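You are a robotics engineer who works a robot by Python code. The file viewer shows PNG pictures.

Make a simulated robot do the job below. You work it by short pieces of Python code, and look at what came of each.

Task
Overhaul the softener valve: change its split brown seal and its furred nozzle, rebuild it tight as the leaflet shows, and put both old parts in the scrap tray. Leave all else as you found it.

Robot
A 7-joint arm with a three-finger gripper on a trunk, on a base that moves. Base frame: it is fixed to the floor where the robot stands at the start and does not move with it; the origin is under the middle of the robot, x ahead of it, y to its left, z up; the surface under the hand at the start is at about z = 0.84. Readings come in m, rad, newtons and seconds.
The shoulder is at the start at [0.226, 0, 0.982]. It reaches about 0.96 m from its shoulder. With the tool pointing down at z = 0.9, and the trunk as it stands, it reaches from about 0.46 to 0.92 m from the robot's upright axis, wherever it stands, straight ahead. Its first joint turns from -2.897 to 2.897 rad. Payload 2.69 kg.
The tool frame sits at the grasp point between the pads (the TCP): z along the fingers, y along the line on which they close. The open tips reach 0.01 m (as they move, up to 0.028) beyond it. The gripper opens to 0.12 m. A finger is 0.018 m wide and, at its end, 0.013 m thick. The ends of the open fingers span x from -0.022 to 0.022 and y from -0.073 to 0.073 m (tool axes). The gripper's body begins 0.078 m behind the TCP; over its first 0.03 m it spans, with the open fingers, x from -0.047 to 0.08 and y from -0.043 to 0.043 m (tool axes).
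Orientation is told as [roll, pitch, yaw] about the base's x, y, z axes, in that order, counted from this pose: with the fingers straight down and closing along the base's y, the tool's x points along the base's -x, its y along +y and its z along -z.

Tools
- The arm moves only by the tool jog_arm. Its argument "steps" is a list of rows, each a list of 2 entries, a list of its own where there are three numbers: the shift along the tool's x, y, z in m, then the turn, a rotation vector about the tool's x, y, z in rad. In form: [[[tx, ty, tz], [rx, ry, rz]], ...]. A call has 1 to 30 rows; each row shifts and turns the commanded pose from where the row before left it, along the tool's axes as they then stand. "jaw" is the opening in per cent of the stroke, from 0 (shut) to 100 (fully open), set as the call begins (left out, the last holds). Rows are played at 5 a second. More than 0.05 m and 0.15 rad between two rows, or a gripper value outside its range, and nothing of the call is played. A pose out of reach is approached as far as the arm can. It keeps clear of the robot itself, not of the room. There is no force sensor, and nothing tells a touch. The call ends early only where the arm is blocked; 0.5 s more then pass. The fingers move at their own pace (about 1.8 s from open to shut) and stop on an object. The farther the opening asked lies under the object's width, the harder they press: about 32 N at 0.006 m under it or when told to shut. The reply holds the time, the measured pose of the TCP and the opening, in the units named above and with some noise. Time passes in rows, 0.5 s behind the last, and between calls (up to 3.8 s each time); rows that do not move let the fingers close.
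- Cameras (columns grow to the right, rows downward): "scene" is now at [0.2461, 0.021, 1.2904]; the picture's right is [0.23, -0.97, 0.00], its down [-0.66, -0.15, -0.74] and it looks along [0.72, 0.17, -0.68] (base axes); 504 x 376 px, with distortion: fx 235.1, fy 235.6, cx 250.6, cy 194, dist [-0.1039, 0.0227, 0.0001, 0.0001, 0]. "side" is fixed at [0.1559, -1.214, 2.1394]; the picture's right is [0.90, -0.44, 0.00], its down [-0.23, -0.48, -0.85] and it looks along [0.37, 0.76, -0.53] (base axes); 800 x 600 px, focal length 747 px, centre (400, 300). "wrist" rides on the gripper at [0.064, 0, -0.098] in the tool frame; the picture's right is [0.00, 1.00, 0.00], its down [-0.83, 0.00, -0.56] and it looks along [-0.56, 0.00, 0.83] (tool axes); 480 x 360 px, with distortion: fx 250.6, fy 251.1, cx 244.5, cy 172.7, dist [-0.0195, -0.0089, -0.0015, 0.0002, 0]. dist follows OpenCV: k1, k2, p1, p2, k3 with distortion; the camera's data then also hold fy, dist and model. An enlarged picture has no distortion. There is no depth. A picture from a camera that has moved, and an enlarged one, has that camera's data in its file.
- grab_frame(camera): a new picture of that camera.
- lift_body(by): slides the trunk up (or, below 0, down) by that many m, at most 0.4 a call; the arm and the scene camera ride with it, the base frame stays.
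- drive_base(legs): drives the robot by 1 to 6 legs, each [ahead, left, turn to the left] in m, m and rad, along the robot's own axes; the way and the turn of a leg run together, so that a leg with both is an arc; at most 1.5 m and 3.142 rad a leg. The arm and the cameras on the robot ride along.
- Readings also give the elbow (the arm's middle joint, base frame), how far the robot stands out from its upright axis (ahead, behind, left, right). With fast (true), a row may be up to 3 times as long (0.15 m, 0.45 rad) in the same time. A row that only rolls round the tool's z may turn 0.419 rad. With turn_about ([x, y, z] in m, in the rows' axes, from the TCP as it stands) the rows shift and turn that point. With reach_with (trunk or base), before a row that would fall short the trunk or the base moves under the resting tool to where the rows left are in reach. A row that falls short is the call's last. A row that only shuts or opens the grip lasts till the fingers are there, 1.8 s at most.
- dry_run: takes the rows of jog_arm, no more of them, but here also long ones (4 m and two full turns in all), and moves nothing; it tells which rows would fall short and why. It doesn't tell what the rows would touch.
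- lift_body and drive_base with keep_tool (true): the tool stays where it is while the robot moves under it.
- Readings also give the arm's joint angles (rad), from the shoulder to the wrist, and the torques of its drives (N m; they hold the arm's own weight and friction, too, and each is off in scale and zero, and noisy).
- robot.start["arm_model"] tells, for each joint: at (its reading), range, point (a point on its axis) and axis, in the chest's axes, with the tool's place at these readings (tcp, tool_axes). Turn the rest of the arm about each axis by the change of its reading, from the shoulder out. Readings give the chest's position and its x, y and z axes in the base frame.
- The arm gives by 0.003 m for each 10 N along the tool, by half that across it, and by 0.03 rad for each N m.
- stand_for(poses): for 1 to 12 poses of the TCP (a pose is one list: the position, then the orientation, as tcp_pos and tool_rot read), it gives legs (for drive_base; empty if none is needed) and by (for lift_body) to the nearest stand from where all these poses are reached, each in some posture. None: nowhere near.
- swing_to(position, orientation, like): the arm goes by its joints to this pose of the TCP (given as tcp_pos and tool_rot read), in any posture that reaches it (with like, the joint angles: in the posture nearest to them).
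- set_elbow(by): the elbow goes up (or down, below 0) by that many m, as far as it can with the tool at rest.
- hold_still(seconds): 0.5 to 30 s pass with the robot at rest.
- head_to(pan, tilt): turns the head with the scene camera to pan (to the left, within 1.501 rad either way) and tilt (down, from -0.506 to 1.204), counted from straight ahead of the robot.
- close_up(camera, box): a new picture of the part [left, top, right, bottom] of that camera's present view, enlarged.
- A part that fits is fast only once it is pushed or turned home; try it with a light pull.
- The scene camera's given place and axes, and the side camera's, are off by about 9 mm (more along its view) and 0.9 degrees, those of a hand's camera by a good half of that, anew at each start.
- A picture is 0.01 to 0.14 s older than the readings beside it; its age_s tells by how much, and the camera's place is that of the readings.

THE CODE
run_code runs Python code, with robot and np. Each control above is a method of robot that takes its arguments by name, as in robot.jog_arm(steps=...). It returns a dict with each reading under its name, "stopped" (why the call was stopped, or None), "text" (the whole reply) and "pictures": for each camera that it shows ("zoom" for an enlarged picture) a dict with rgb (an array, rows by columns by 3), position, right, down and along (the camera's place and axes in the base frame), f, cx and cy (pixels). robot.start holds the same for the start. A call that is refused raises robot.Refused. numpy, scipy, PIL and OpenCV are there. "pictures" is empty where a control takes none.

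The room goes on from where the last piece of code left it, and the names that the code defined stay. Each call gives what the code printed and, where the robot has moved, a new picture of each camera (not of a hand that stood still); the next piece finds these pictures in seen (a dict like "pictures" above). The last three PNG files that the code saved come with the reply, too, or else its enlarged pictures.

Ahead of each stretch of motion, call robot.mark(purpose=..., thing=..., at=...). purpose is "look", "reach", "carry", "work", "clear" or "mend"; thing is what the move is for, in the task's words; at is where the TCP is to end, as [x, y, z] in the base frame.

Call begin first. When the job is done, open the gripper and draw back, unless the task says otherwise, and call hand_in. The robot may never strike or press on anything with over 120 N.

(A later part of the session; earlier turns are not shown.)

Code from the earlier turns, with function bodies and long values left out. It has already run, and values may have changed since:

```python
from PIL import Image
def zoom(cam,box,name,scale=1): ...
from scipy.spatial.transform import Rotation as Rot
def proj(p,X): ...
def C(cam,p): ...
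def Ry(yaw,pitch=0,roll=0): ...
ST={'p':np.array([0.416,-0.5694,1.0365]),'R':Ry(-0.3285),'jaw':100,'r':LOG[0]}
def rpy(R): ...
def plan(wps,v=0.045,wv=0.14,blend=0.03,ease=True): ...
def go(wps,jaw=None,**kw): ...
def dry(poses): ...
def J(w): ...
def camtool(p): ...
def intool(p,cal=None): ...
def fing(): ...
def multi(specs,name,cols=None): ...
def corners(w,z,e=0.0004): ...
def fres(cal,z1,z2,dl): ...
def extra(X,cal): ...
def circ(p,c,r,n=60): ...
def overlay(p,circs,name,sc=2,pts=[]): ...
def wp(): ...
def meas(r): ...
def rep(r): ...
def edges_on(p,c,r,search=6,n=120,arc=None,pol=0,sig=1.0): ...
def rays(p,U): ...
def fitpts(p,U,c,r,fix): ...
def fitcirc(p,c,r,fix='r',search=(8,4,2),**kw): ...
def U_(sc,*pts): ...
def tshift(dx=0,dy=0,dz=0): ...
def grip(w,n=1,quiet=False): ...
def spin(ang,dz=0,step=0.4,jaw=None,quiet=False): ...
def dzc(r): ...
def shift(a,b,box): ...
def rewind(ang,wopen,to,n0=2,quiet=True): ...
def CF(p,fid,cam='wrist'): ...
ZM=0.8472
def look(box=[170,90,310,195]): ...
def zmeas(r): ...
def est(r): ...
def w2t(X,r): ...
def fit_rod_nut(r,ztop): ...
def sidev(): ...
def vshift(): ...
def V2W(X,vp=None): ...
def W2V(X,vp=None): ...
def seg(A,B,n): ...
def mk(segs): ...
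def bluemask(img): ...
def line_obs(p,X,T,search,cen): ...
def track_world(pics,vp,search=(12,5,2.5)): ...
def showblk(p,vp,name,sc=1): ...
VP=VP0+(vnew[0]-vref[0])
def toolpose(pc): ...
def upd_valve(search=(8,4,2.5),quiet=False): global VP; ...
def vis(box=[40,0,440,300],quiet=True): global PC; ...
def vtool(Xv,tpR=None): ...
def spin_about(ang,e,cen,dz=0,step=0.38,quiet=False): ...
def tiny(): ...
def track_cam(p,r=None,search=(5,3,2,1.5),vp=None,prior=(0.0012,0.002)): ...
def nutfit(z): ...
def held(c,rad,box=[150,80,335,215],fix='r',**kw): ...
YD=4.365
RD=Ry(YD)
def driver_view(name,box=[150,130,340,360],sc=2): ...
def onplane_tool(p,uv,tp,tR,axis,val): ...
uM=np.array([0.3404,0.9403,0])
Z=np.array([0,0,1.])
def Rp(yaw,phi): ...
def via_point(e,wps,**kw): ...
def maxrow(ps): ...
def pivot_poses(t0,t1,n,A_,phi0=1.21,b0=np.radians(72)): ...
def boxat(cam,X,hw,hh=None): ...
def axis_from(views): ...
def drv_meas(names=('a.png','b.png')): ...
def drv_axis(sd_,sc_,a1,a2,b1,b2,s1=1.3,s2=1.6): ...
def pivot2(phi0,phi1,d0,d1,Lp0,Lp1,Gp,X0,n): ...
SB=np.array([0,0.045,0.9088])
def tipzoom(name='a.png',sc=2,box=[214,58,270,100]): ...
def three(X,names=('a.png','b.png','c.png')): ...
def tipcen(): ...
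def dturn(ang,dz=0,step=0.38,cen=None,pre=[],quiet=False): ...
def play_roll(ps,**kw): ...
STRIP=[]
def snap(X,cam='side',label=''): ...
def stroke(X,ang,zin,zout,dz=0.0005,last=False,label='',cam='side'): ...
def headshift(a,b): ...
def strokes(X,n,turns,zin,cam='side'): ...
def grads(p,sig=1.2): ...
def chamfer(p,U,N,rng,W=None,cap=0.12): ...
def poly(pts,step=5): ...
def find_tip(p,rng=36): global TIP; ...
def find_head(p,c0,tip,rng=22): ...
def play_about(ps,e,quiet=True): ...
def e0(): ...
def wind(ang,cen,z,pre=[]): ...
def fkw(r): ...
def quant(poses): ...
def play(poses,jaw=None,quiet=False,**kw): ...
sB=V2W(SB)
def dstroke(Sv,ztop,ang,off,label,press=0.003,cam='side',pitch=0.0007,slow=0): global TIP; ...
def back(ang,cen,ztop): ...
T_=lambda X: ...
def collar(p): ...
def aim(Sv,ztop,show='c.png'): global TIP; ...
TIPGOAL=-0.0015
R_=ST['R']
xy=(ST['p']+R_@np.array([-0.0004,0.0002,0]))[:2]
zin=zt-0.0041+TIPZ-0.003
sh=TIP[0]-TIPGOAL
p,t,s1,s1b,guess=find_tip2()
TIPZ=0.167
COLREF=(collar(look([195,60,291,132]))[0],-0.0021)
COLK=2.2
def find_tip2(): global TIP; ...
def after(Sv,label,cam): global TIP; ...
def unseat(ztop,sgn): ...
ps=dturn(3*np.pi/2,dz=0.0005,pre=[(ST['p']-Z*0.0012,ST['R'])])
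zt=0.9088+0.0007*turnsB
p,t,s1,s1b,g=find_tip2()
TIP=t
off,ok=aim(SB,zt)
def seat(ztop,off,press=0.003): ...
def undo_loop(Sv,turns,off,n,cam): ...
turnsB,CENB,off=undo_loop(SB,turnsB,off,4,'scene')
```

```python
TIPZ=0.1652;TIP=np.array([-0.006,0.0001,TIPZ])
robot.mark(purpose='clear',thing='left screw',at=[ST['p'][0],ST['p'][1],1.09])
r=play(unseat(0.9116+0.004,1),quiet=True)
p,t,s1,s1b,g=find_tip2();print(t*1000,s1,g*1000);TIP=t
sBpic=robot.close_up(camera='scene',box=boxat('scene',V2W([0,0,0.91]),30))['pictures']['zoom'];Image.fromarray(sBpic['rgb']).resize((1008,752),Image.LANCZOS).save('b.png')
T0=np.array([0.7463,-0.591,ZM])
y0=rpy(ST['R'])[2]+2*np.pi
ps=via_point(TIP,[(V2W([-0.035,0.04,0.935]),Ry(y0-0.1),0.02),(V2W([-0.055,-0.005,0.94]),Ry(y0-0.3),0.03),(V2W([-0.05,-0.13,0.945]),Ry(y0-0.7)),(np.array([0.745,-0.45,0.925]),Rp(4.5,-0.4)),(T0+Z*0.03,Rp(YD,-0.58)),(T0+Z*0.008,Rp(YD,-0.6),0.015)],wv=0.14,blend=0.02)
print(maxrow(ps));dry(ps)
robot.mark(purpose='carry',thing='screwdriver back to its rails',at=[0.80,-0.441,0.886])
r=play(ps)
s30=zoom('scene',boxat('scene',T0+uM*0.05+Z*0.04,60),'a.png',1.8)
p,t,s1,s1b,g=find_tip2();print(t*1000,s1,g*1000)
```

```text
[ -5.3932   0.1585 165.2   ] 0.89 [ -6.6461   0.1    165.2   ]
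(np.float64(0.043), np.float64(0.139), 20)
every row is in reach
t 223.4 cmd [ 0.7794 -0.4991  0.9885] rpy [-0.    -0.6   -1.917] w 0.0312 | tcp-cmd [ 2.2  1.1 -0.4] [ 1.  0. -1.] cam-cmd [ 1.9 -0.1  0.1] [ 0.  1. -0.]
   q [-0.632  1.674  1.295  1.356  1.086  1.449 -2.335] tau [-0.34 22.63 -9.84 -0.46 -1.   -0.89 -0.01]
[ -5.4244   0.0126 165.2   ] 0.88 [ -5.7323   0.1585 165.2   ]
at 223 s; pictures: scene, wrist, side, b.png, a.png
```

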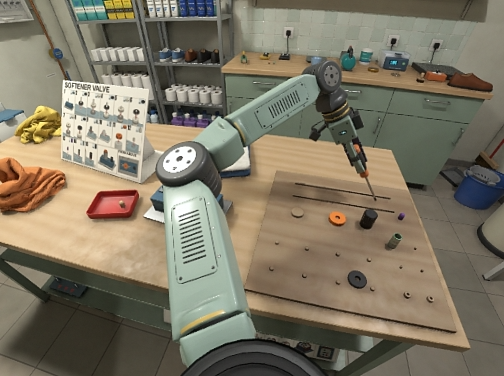

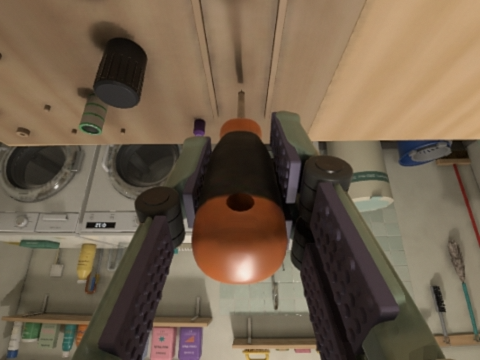

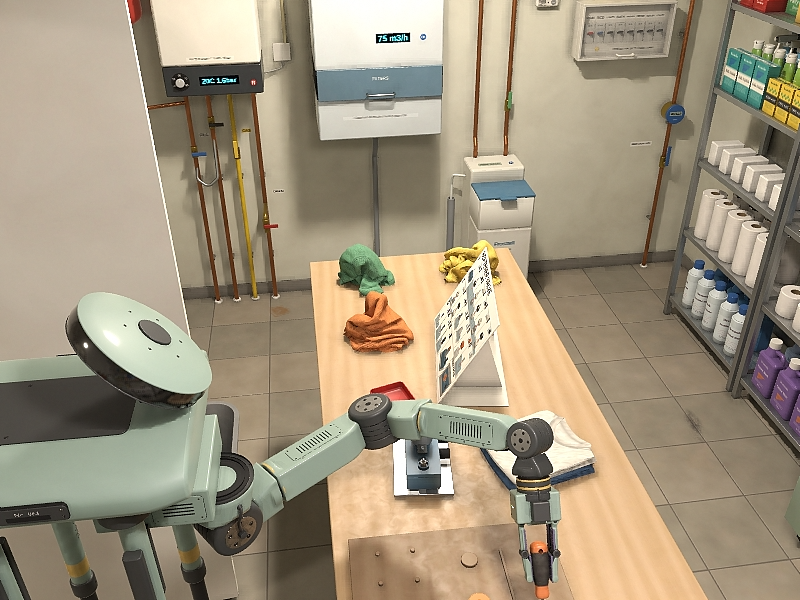

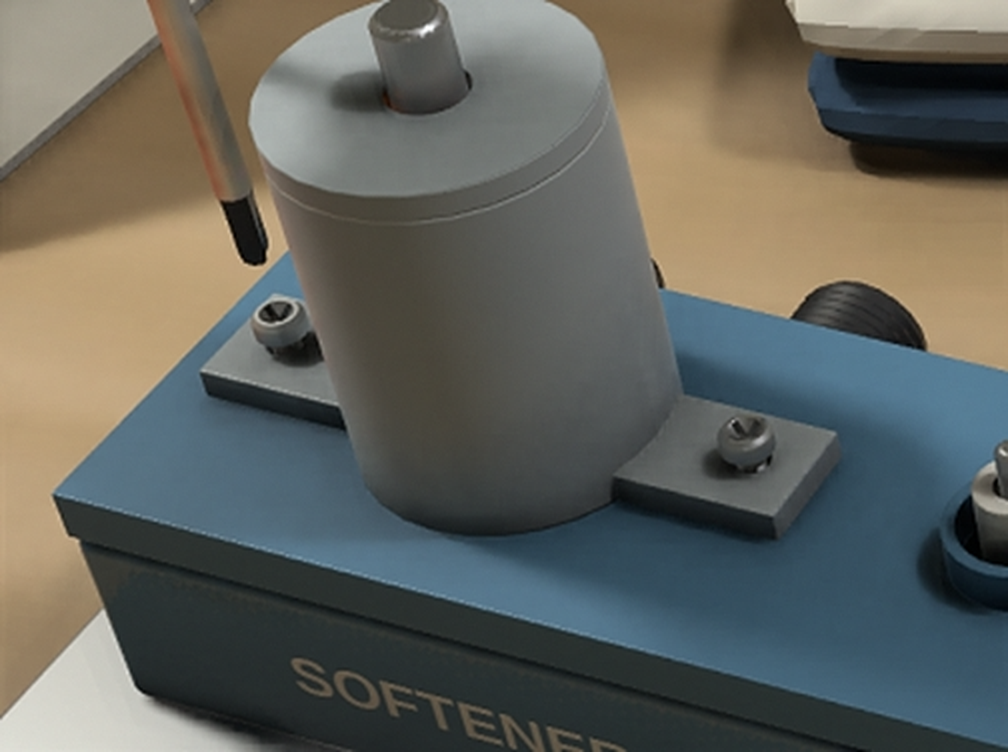

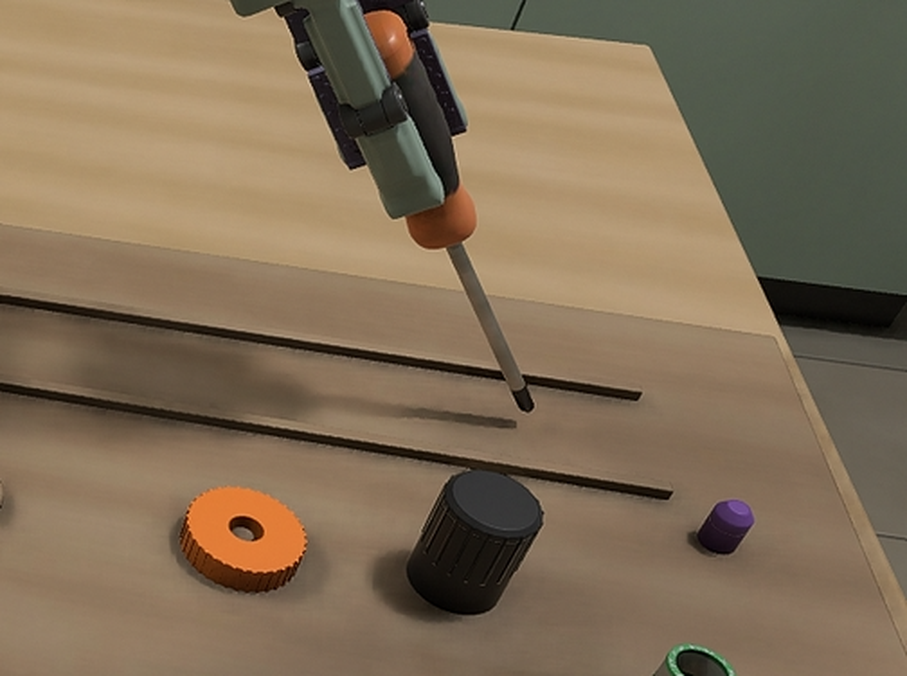

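```python
def lay_poses(T,Gp,Lp,b0,b1,ph0,ph1,n):
    out=[]
    for t in np.linspace(0,1,n+1):
        b=b0+(b1-b0)*t;R=Rp(YD,ph0+(ph1-ph0)*t)
        out.append((T+Lp*(np.cos(b)*uM+np.sin(b)*Z)-R@Gp,R))
    return out
Gp=np.array([-0.004,0,0.007]);Tc=T0+np.array([-0.0015,0,0.0005])
dd_=ST['R']@(TIP-Gp);b0=np.arcsin(-dd_[2]/np.linalg.norm(dd_));print(np.degrees(b0))
ps=lay_poses(Tc,Gp,0.158,b0,np.radians(15),-0.6,0,9);print(ST['p'],ps[0][0],ps[-1][0],maxrow(ps))
r=play(ps)
s31=zoom('scene',boxat('scene',T0+uM*0.1+Z*0.02,60),'a.png',2)
w31=zoom('wrist',[120,60,360,360],'b.png',1.6)
```

```text
54.9954481272243
[ 0.7794 -0.4991  0.9885] [ 0.7781 -0.499   0.9806] [ 0.7981 -0.4437  0.8956] (np.float64(0.012), np.float64(0.067), 10)
t 225.9 cmd [ 0.798  -0.4437  0.8956] rpy [-0.     0.    -1.917] w 0.0312 | tcp-cmd [-0.   0.7  2.6] [-14.   3.  -1.] cam-cmd [0.8 1.3 2.4] [-14.   4.  -2.]
   q [-0.546  1.806  1.587  1.395  1.326  1.585 -2.402] tau [-0.09 21.92 -7.69 -2.18  0.07  0.33 -0.01]
at 226 s; pictures: scene, wrist, side, a.png, b.png
```

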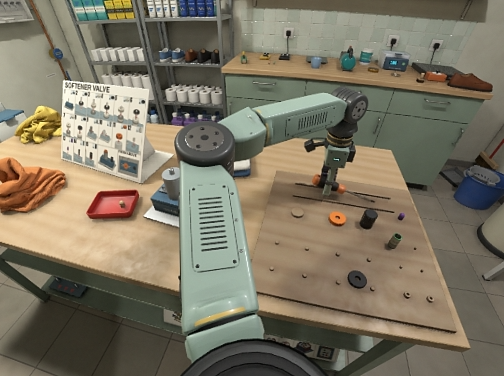

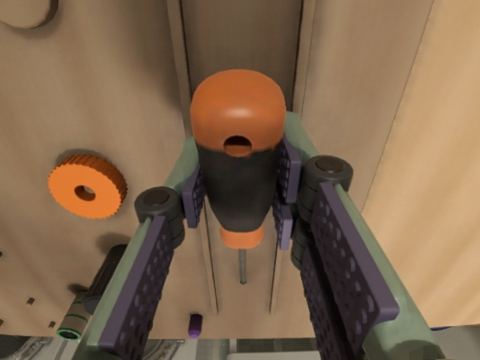

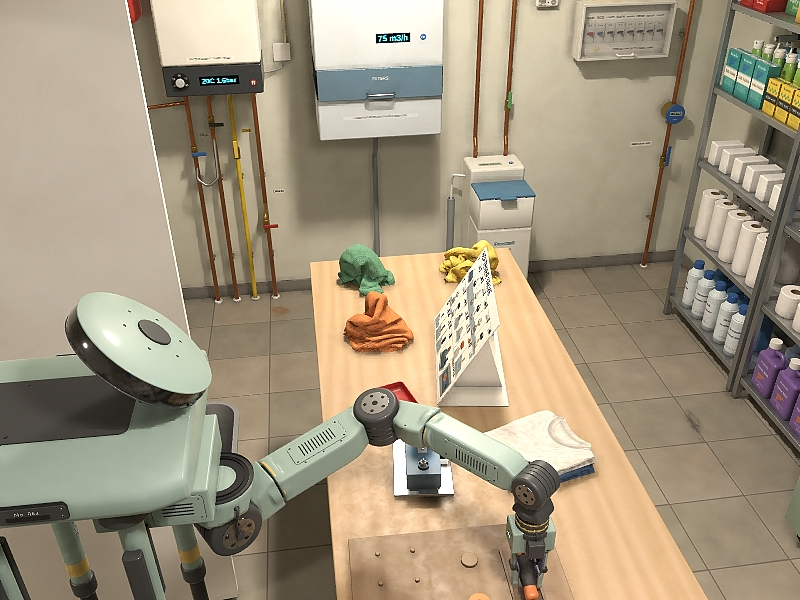

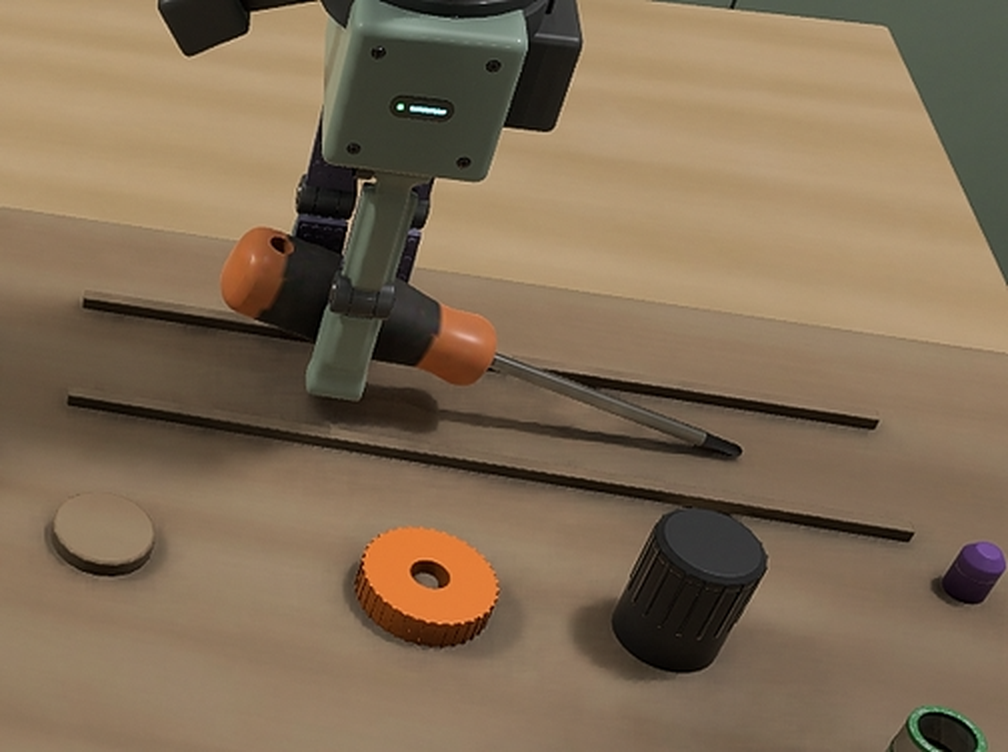

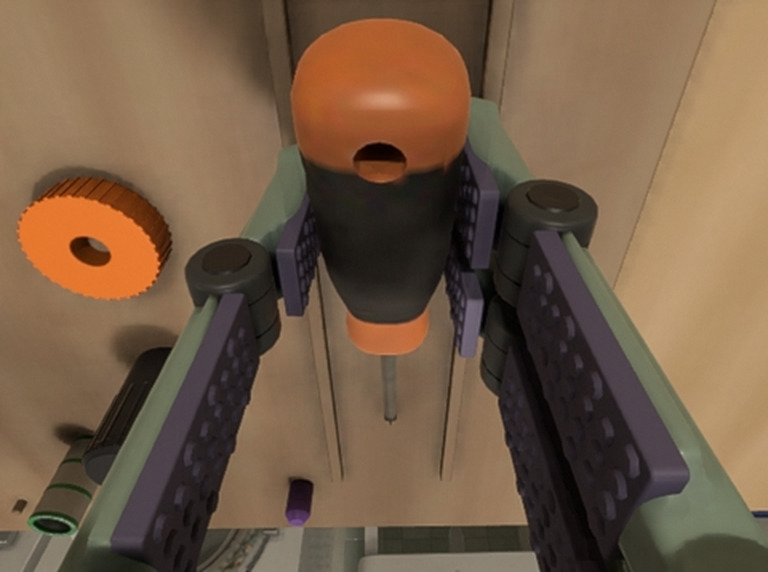

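```python
r=go([(ST['p']+uM*0.002-Z*0.0125,RD)],v=0.005)
robot.mark(purpose='clear',thing='screwdriver',at=[0.8,-0.44,0.95])
r=play([(ST['p']+Z*0.001,ST['R'])]*2,jaw=J(0.0355),quiet=True)
s32=zoom('scene',boxat('scene',T0+uM*0.1+Z*0.02,60),'a.png',1.6)
```

```text
t 227.0 cmd [ 0.7987 -0.4418  0.8831] rpy [-0.     0.    -1.917] w 0.0312 | tcp-cmd [ 2.1 -1.5  1.1] [-11.   8.  -6.] cam-cmd [ 0.6 -0.2  1.4] [-11.   8.  -6.]
   q [-0.546  1.792  1.602  1.395  1.337  1.571 -2.393] tau [ 0.31 21.23 -7.84 -2.63  0.19 -0.01 -0.18]
at 228 s; pictures: scene, wrist, side, a.png
```

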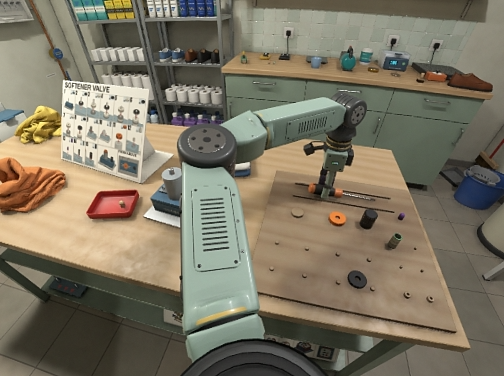

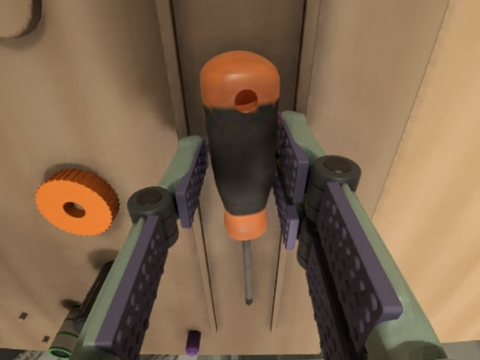

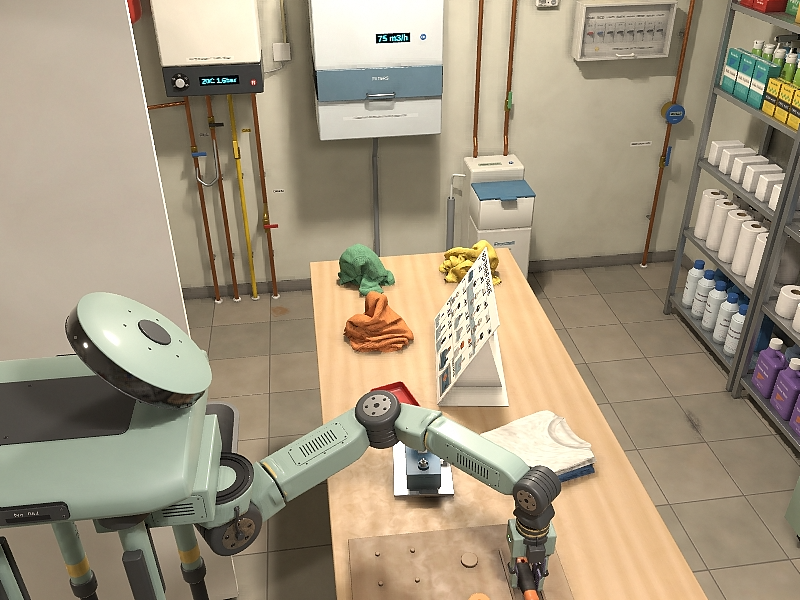

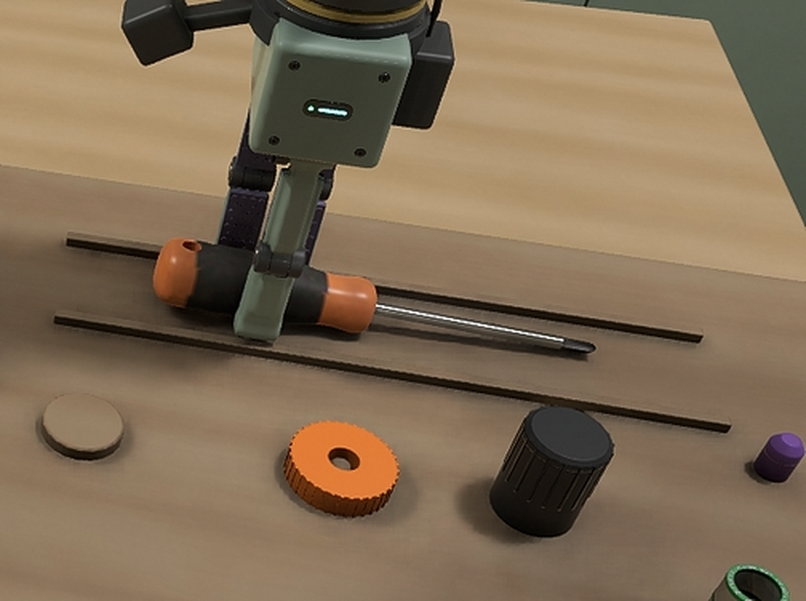

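```python
import inspect
g=robot.grab_frame(camera='scene')['pictures']['scene'];Image.fromarray(g['rgb']).resize((1008,752),Image.LANCZOS).save('a.png')
zoom('side',[330,380,570,560],'b.png')
g=robot.grab_frame(camera='wrist')['pictures']['wrist'];Image.fromarray(g['rgb']).resize((960,720),Image.LANCZOS).save('c.png')
```

```text
at 228 s; pictures: a.png, b.png, c.png
```

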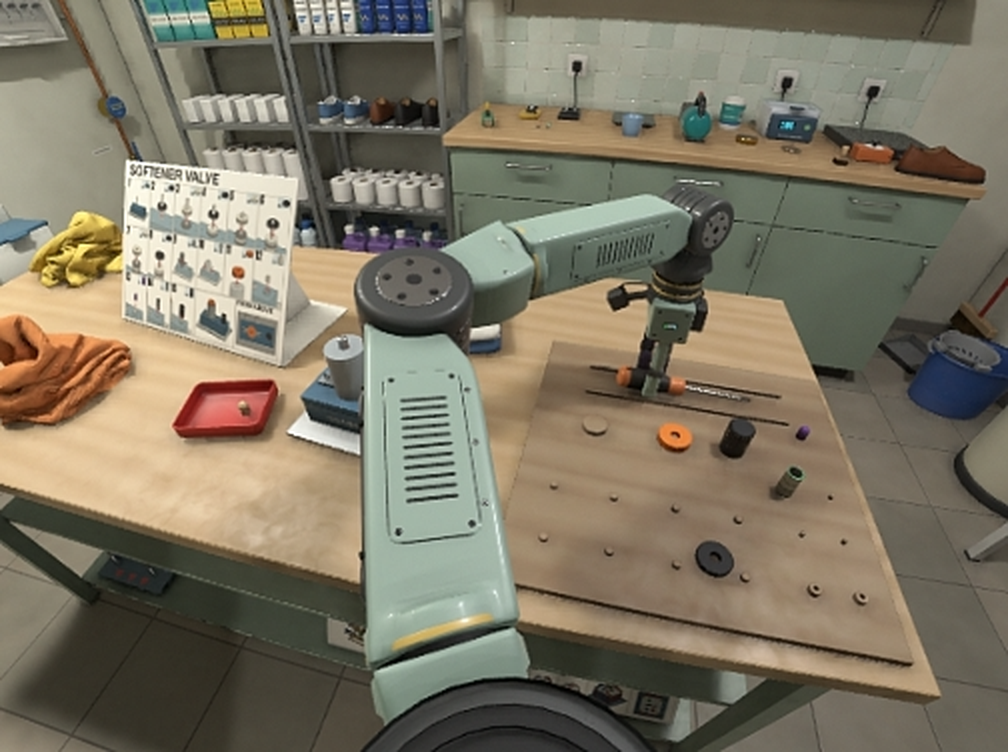

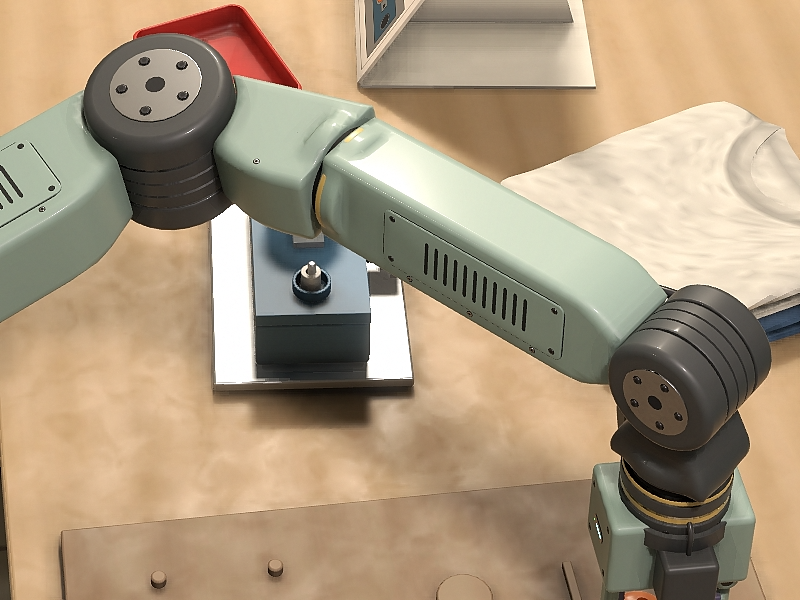

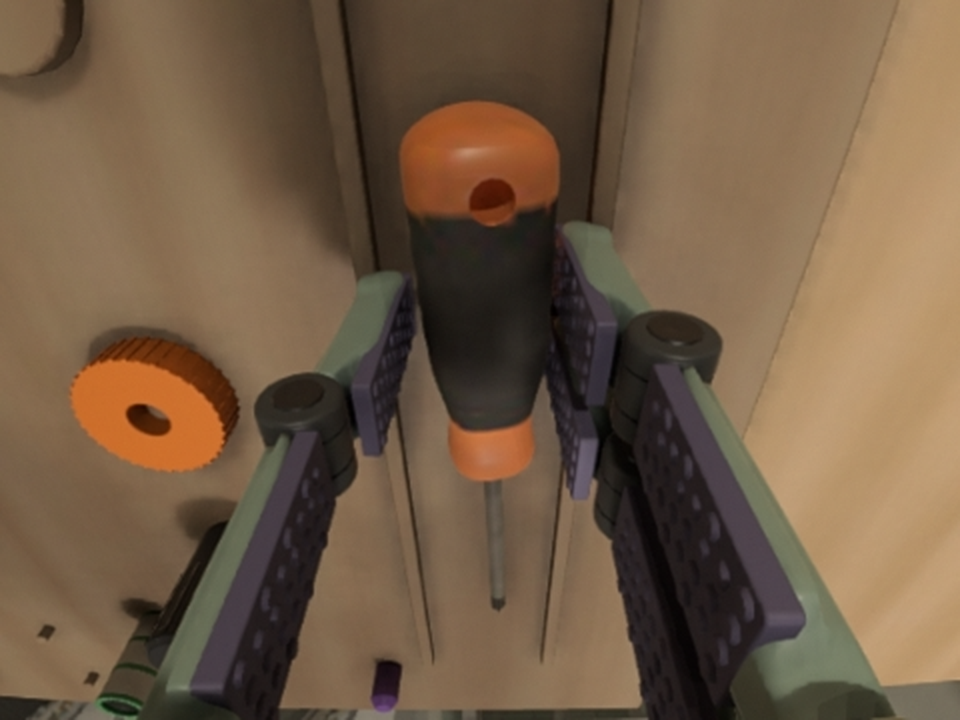

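```python
YH=VP[2]+np.pi*1.5;print(YH)
robot.mark(purpose='reach',thing='grey housing',at=[VP[0],VP[1],0.972])
p0=ST['p'].copy()
hov=np.array([VP[0]-0.0015,VP[1]+0.0005,1.04])
r=go([(p0+[0,0,0.03],ST['R'],0.025),(np.r_[p0[:2]+[0,0.02],0.99],ST['R']),(np.array([0.79,-0.2,1.045]),Ry(YH)),(hov,Ry(YH))],jaw=J(0.039),blend=0.06)
upd_valve()
pw=C('wrist',look([120,30,370,217]))
overlay(pw,[(np.array([VP[0],VP[1],0.9705]),0.0265),(np.array([VP[0],VP[1],0.984]),0.006),(V2W([0,0.045,0.9116]),0.00425)],'a.png',2)
```

```text
4.284298282951659
t 231.1 cmd [ 0.7873 -0.0091  1.04  ] rpy [-0.     0.    -1.999] w 0.039 | tcp-cmd [3.7 0.2 0.4] [-0. -1. -3.] cam-cmd [ 3.3  2.6 -0.1] [-0.  2. -1.]
   q [-1.398  1.899  1.292  1.45   1.264  1.874 -1.616] tau [-0.81 20.28 -7.52 -2.11 -0.13 -0.22 -0.06]
valve [ 0.7889 -0.0094 -0.4284] moved [ 0.1  0.2 -0.3] 203 0.45
at 231 s; pictures: scene, wrist, side, a.png
```

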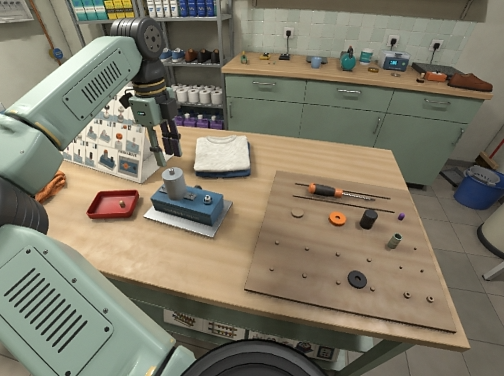

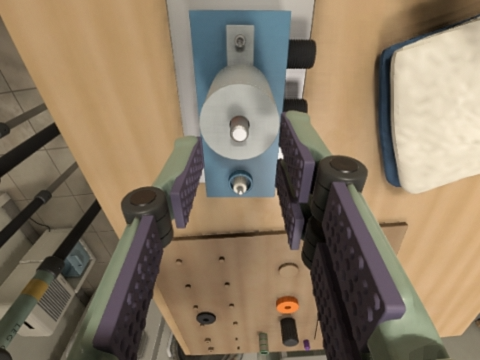

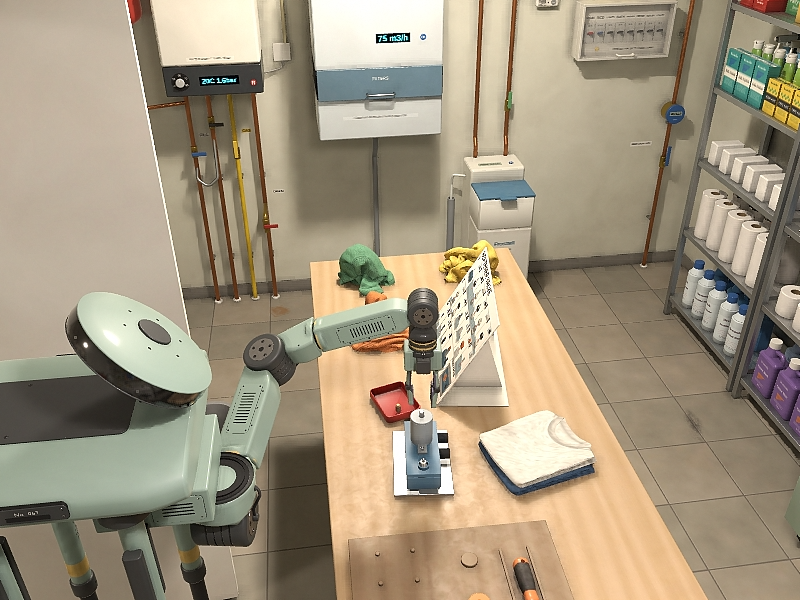

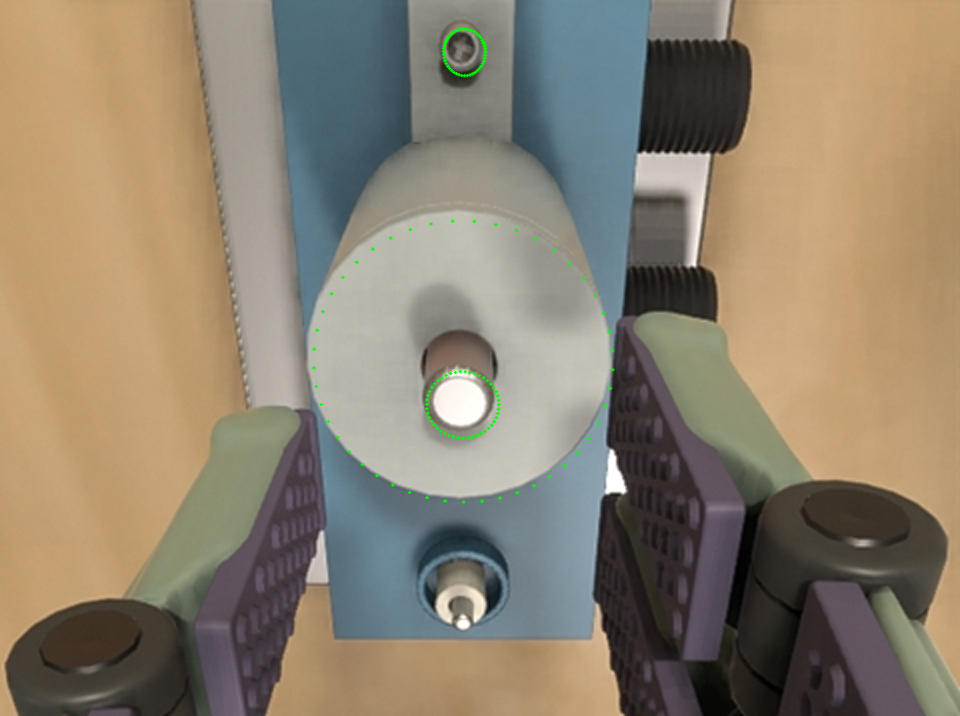

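```python
tp,tR=vis(quiet=False);print('tool',tp,rpy(tR), 'tool-cmd',(tp-ST['p'])*1000)
print('rod in tool',vtool([0,0,0.984],(tp,tR))*1000)
pt=intool(look([170,60,310,165]))
c=vtool([0,0,0.9705],(tp,tR))
c1,r1,e1=fitcirc(pt,c,0.0268,'z',search=(20,10,4),arc=[(100,260)]);print(c1*1000,r1,e1)
c2,r2,e2=fitcirc(pt,vtool([0,0,0.984],(tp,tR)),0.0047,'z',search=(8,4,3));print(c2*1000,r2,e2)
overlay(pt,[(c1,r1),(c2,r2)],'a.png',2)
multi([('scene',boxat('scene',[VP[0],VP[1],0.93],42),1.4),('side',boxat('side',[VP[0],VP[1],0.93],60),1)],'b.png')
```

```text
vis [ 0.2 -1.9 -0.8 -1.2  0.1  1.6] 205 0.23
tool [ 0.7909 -0.0086  1.0391] [-0.0012 -0.002  -1.9985] tool-cmd [ 3.6094  0.5869 -0.8705]
rod in tool [-1.4812 -1.4195 55.1232]
[-1.936  -1.1359 68.6228] 0.02639923370841398 0.052
[-2.4819 -0.7661 55.1232] 0.004277897468585845 0.052
at 231 s; pictures: a.png, b.png
```

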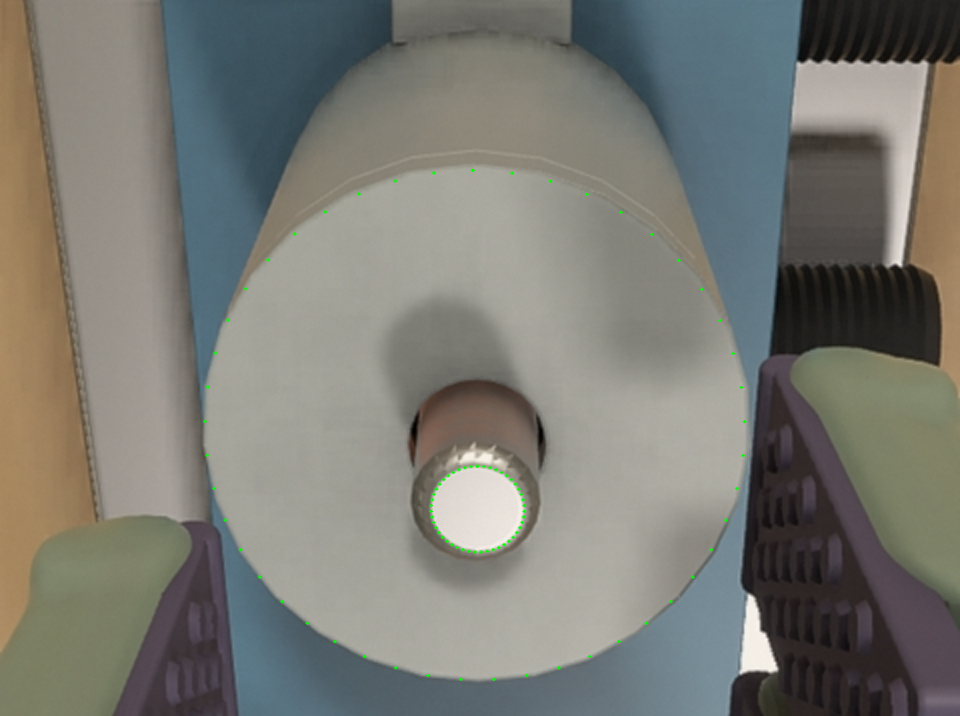

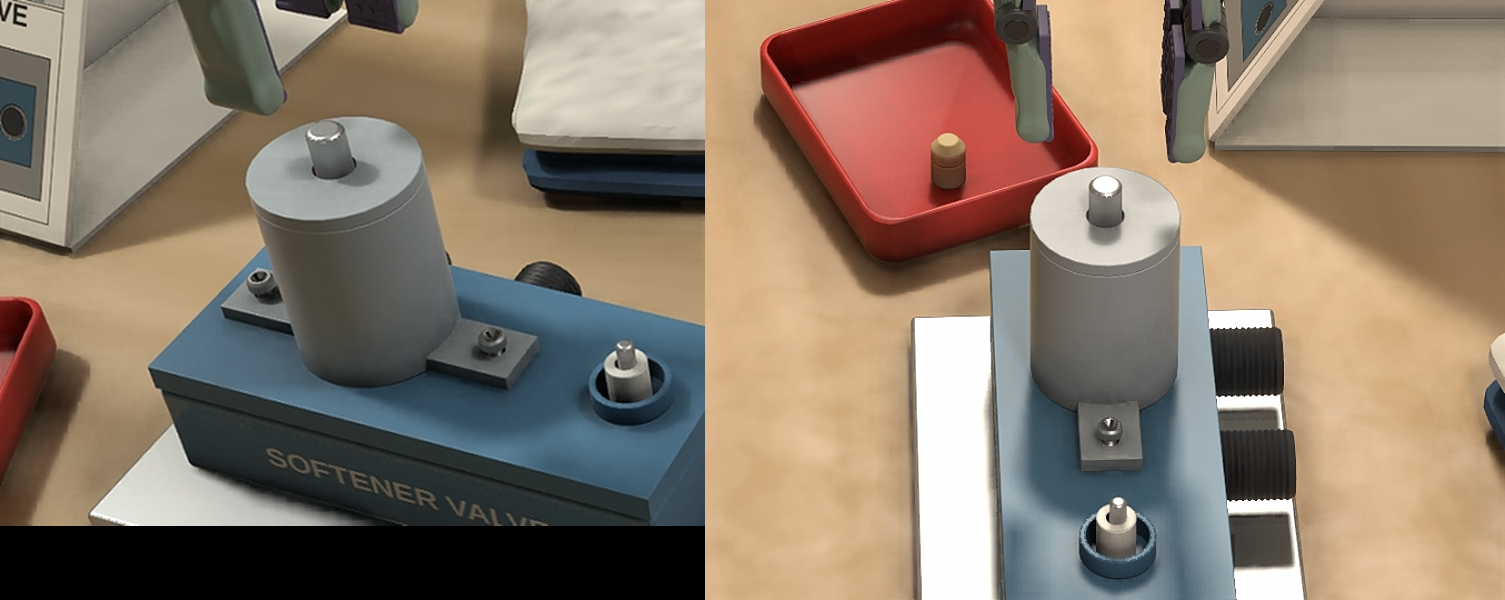

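```python
tg=np.array([VP[0]-0.0022,VP[1]+0.0,0.972])
print(tg,tshift(-0.0019,-0.0011))
tg[:2]=(tg[:2]+tshift(-0.0019,-0.0011)[:2])/2
r=go([(np.r_[tg[:2],1.02],ST['R'],0.01),(tg,ST['R'],0.02)],jaw=J(0.067))
tp,tR=vis(quiet=False);print('tool',tp,rpy(tR), 'tool-cmd',(tp-ST['p'])*1000)
print('rod in tool',vtool([0,0,0.984],(tp,tR))*1000)
pt=intool(look([130,110,360,282]))
c=vtool([0,0,0.9705],(tp,tR))
c1,r1,e1=fitcirc(pt,c,0.0264,'r',search=(14,8,4),arc=[(130,230),(-25,25)]);print(c*1000,c1*1000,r1,e1)
overlay(pt,[(c1,r1)],'a.png',2)
```

```text
[ 0.7867 -0.0094  0.972 ] [ 0.7855 -0.0104  1.04  ]
t 232.7 cmd [ 0.7862 -0.0099  0.972 ] rpy [-0.     0.    -1.999] w 0.067 | tcp-cmd [3.7 1.3 2.4] [ 0.  1. -3.] cam-cmd [ 2.  -1.   2.3] [ 0.  2. -1.]
   q [-1.435  1.815  1.356  1.569  1.321  1.78  -1.658] tau [-0.25 19.63 -9.21 -1.99 -0.22 -0.12 -0.1 ]
vis [ 0.5  0.1 -0.2 -0.9  0.4  1.2] 179 0.21
tool [ 0.7888 -0.0108  0.9742] [-0.0018 -0.0013 -1.9989] tool-cmd [ 2.5697 -0.9872  2.2013]
rod in tool [ 1.3561 -0.5112 -9.8088]
[ 1.3744 -0.4874  3.6904] [ 1.8769 -0.0976  2.9769] 0.0264 0.089
at 233 s; pictures: scene, wrist, side, a.png
```

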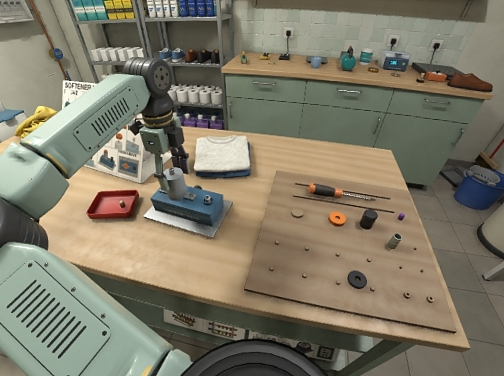

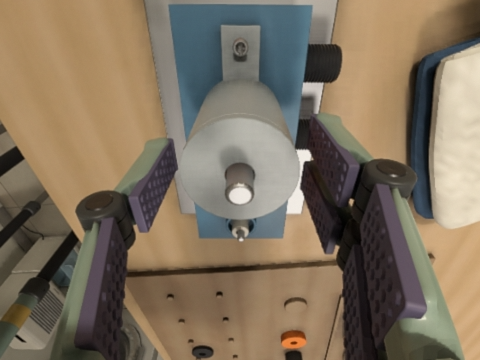

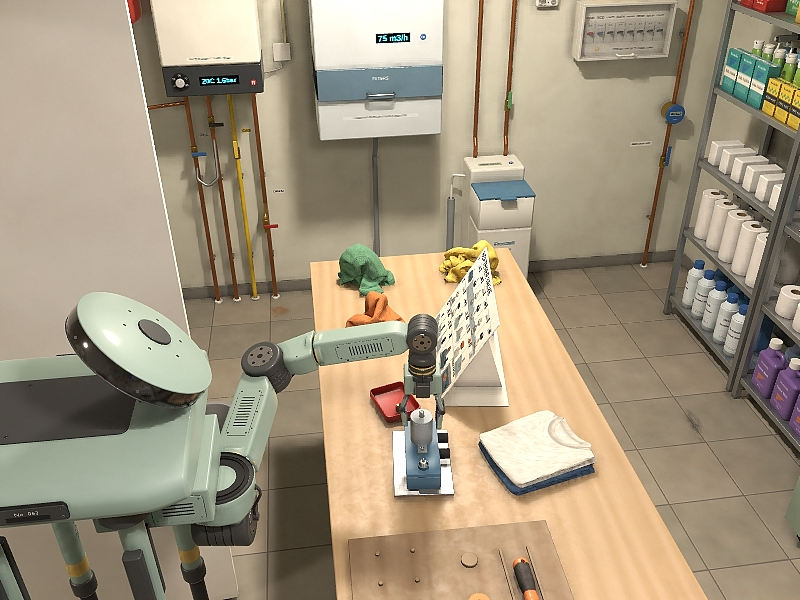

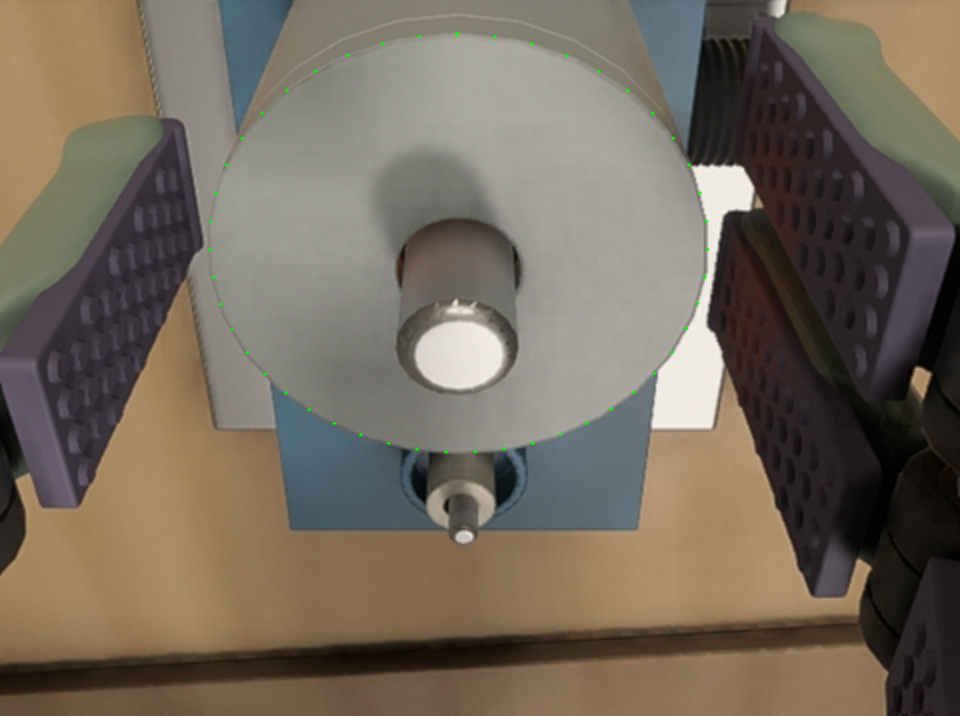

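```python
p=tshift(0.0010,-0.0002,0.003)
r=play([(p,ST['R'])]*2,jaw=J(0.047))
tp0,tR0=vis(quiet=False);print('tool',tp0,rpy(tR0),'rod in tool',vtool([0,0,0.984],(tp0,tR0))*1000)
HPICK=(ST['p'].copy(),ST['R'].copy(),tp0,tR0)
pt=intool(look([130,110,360,282]));cH,_,e1=fitcirc(pt,vtool([0,0,0.9705],(tp0,tR0)),0.0264,'r',search=(14,8,4),arc=[(150,210),(-40,40)]);print('H in tool',cH*1000,e1)
HREF=look([200,10,280,70]);Image.fromarray(HREF['rgb']).save('c.png')
robot.mark(purpose='carry',thing='grey housing',at=[0.730,-0.339,0.92])
r=go([(ST['p']+[0,0,0.009],ST['R'],0.003)])
tp,tR=vis(quiet=False);print('tool',tp,rpy(tR),'rod in tool',vtool([0,0,0.984],(tp,tR))*1000)
upd_valve()
multi([('scene',boxat('scene',[VP[0],VP[1],0.92],36),1.4),('side',boxat('side',[VP[0],VP[1],0.92],50),1)],'b.png')
```

```text
t 233.6 cmd [ 0.7864 -0.0089  0.969 ] rpy [-0.     0.    -1.999] w 0.0522 | tcp-cmd [ 1.7 -0.5  2.4] [-0. -1. -3.] cam-cmd [ 3.4 -0.1  2. ] [ 0.  0. -1.]
   q [-1.436  1.812  1.36   1.571  1.325  1.777 -1.655] tau [-0.9  19.55 -8.7  -1.73 -0.29 -0.15 -0.03]
vis [-0.8 -0.4  0.1 -1.1  1.   1.4] 170 0.28
tool [ 0.7891 -0.0095  0.9712] [-0.0008 -0.0012 -1.9989] rod in tool [  0.0008  -0.1984 -12.8068]
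H in tool [ 0.6379  0.3176 -0.4354] 0.071
t 234.8 cmd [ 0.7864 -0.0089  0.978 ] rpy [-0.     0.    -1.999] w 0.0522 | tcp-cmd [0.7 0.4 0.1] [-0. -1. -3.] cam-cmd [2.  0.7 0.4] [-2. -1. -2.]
   q [-1.436  1.822  1.351  1.566  1.316  1.785 -1.653] tau [-0.39 20.03 -9.01 -2.04 -0.31 -0.06  0.  ]
vis [-0.4 -1.4 -0.3 -1.1  0.6  0.6] 158 0.19
tool [ 0.7881 -0.0096  0.9781] [ 0.0016 -0.0021 -1.9997] rod in tool [ 0.552   0.6647 -5.9206]
valve [ 0.7887 -0.0098 -0.4277] moved [-0.2 -0.4  0.7] 177 0.28
at 235 s; pictures: scene, wrist, side, c.png, b.png
```

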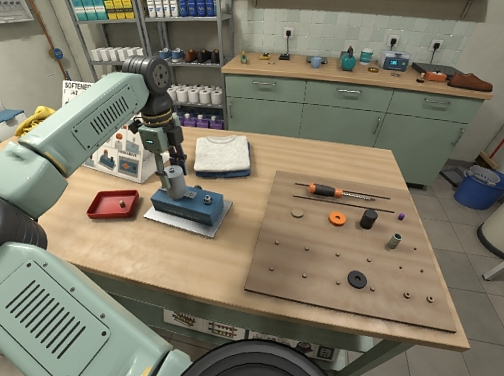

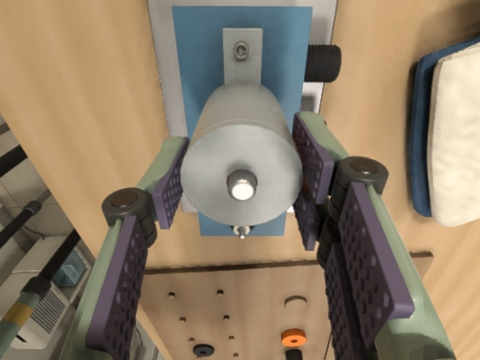

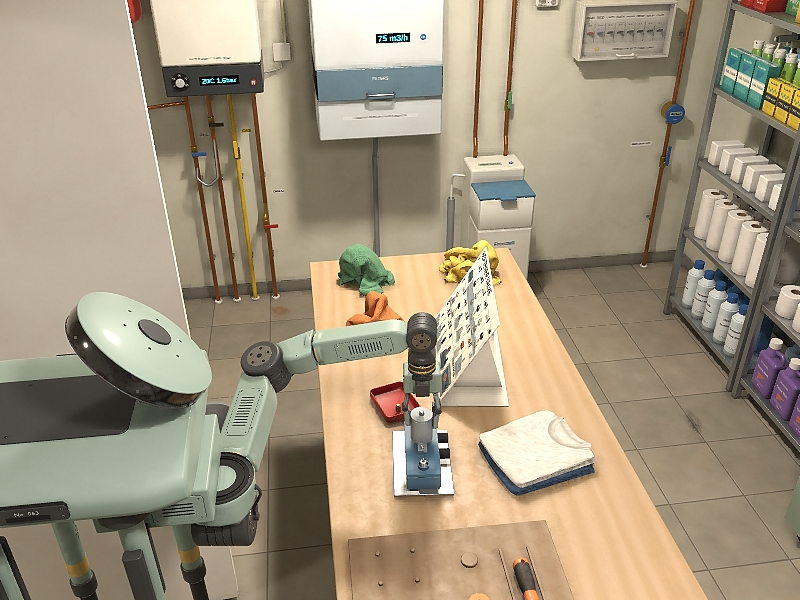

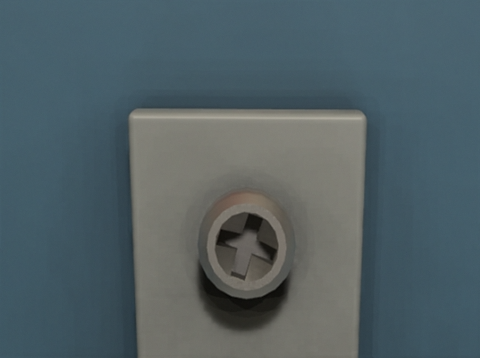

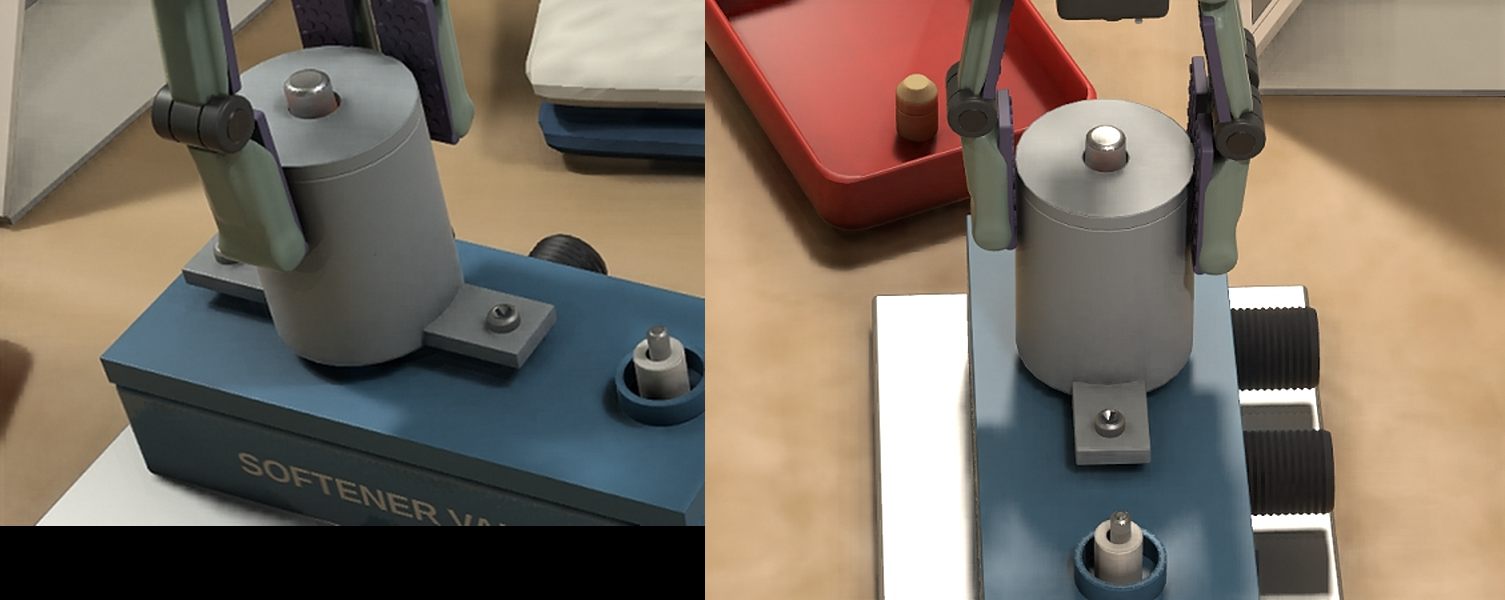

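```python
multi([('wrist',[200,10,280,70],1),('scene',boxat('scene',V2W([0,-0.045,0.912]),18),1),('side',boxat('side',V2W([0,-0.045,0.912]),24),0.64)],'a.png')
multi([('scene',boxat('scene',V2W([0,0.045,0.912]),18),1.5)],'b.png')
```

```text
at 235 s; pictures: a.png, b.png
```

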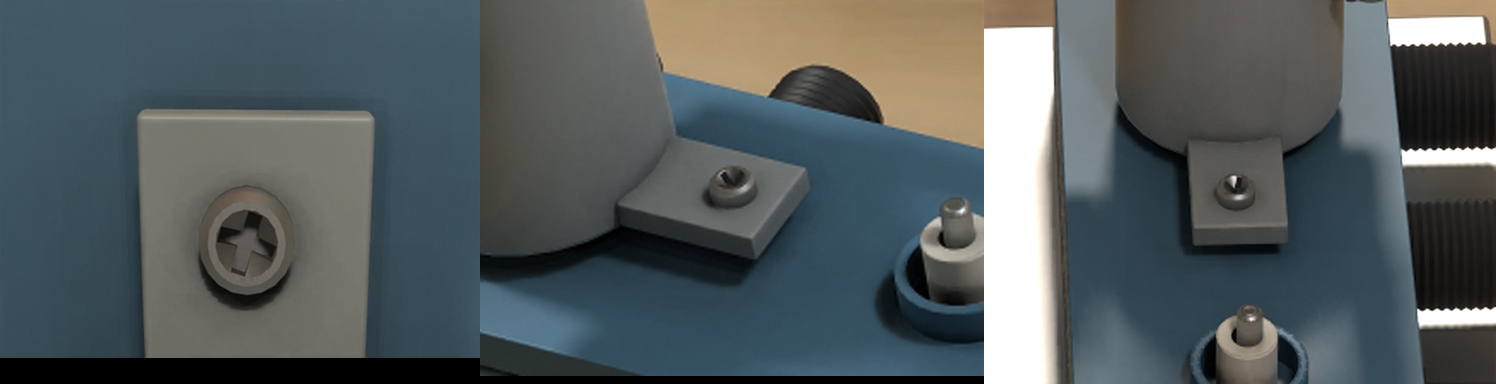

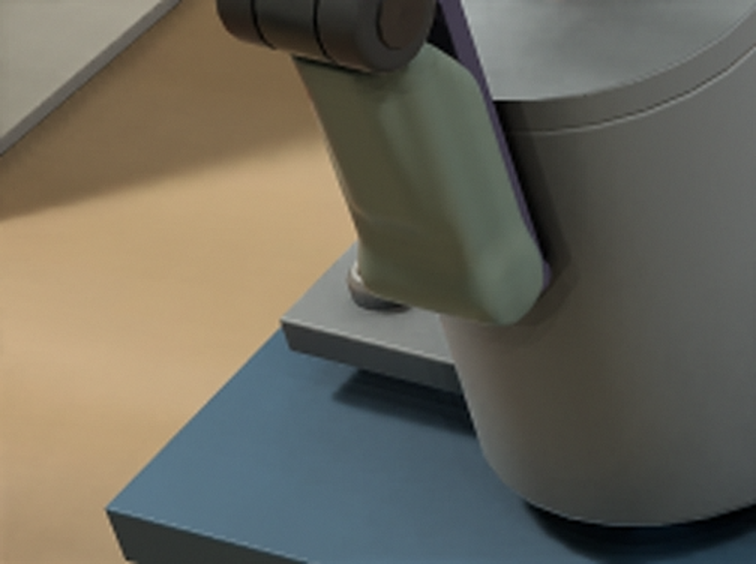

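```python
p=ST['p'].copy()
r=go([(p+[0.0004,0,0.02],ST['R'],0.008),(np.r_[p[:2]+[0.0004,0],1.072],ST['R'],0.016)])
tp,tR=vis(quiet=False);print('tool',tp,rpy(tR),'rod in tool',vtool([0,0,0.984],(tp,tR))*1000)
upd_valve()
multi([('scene',boxat('scene',[VP[0],VP[1],0.965],48,48),1.4),('side',boxat('side',[VP[0],VP[1],0.965],60,60),1)],'b.png')
```

```text
t 237.1 cmd [ 0.7869 -0.0088  1.072 ] rpy [-0.     0.    -1.999] w 0.0522 | tcp-cmd [3.5 0.3 0.3] [-0. -1. -3.] cam-cmd [0.8 1.6 1.4] [-0.  2. -3.]
   q [-1.382  1.955  1.272  1.389  1.225  1.913 -1.595] tau [-0.17 19.28 -8.09 -2.48 -0.22 -0.18 -0.05]
vis [ 0.7 -2.5 -1.1 -1.7 -0.6  0.3] 110 0.15
tool [ 0.7884 -0.0099  1.0723] [-0.0003 -0.0022 -2.0014] rod in tool [ 0.435   0.2365 88.3031]
valve [ 0.7887 -0.0097 -0.428 ] moved [ 0.   0.  -0.4] 211 0.42
at 237 s; pictures: scene, wrist, side, b.png
```

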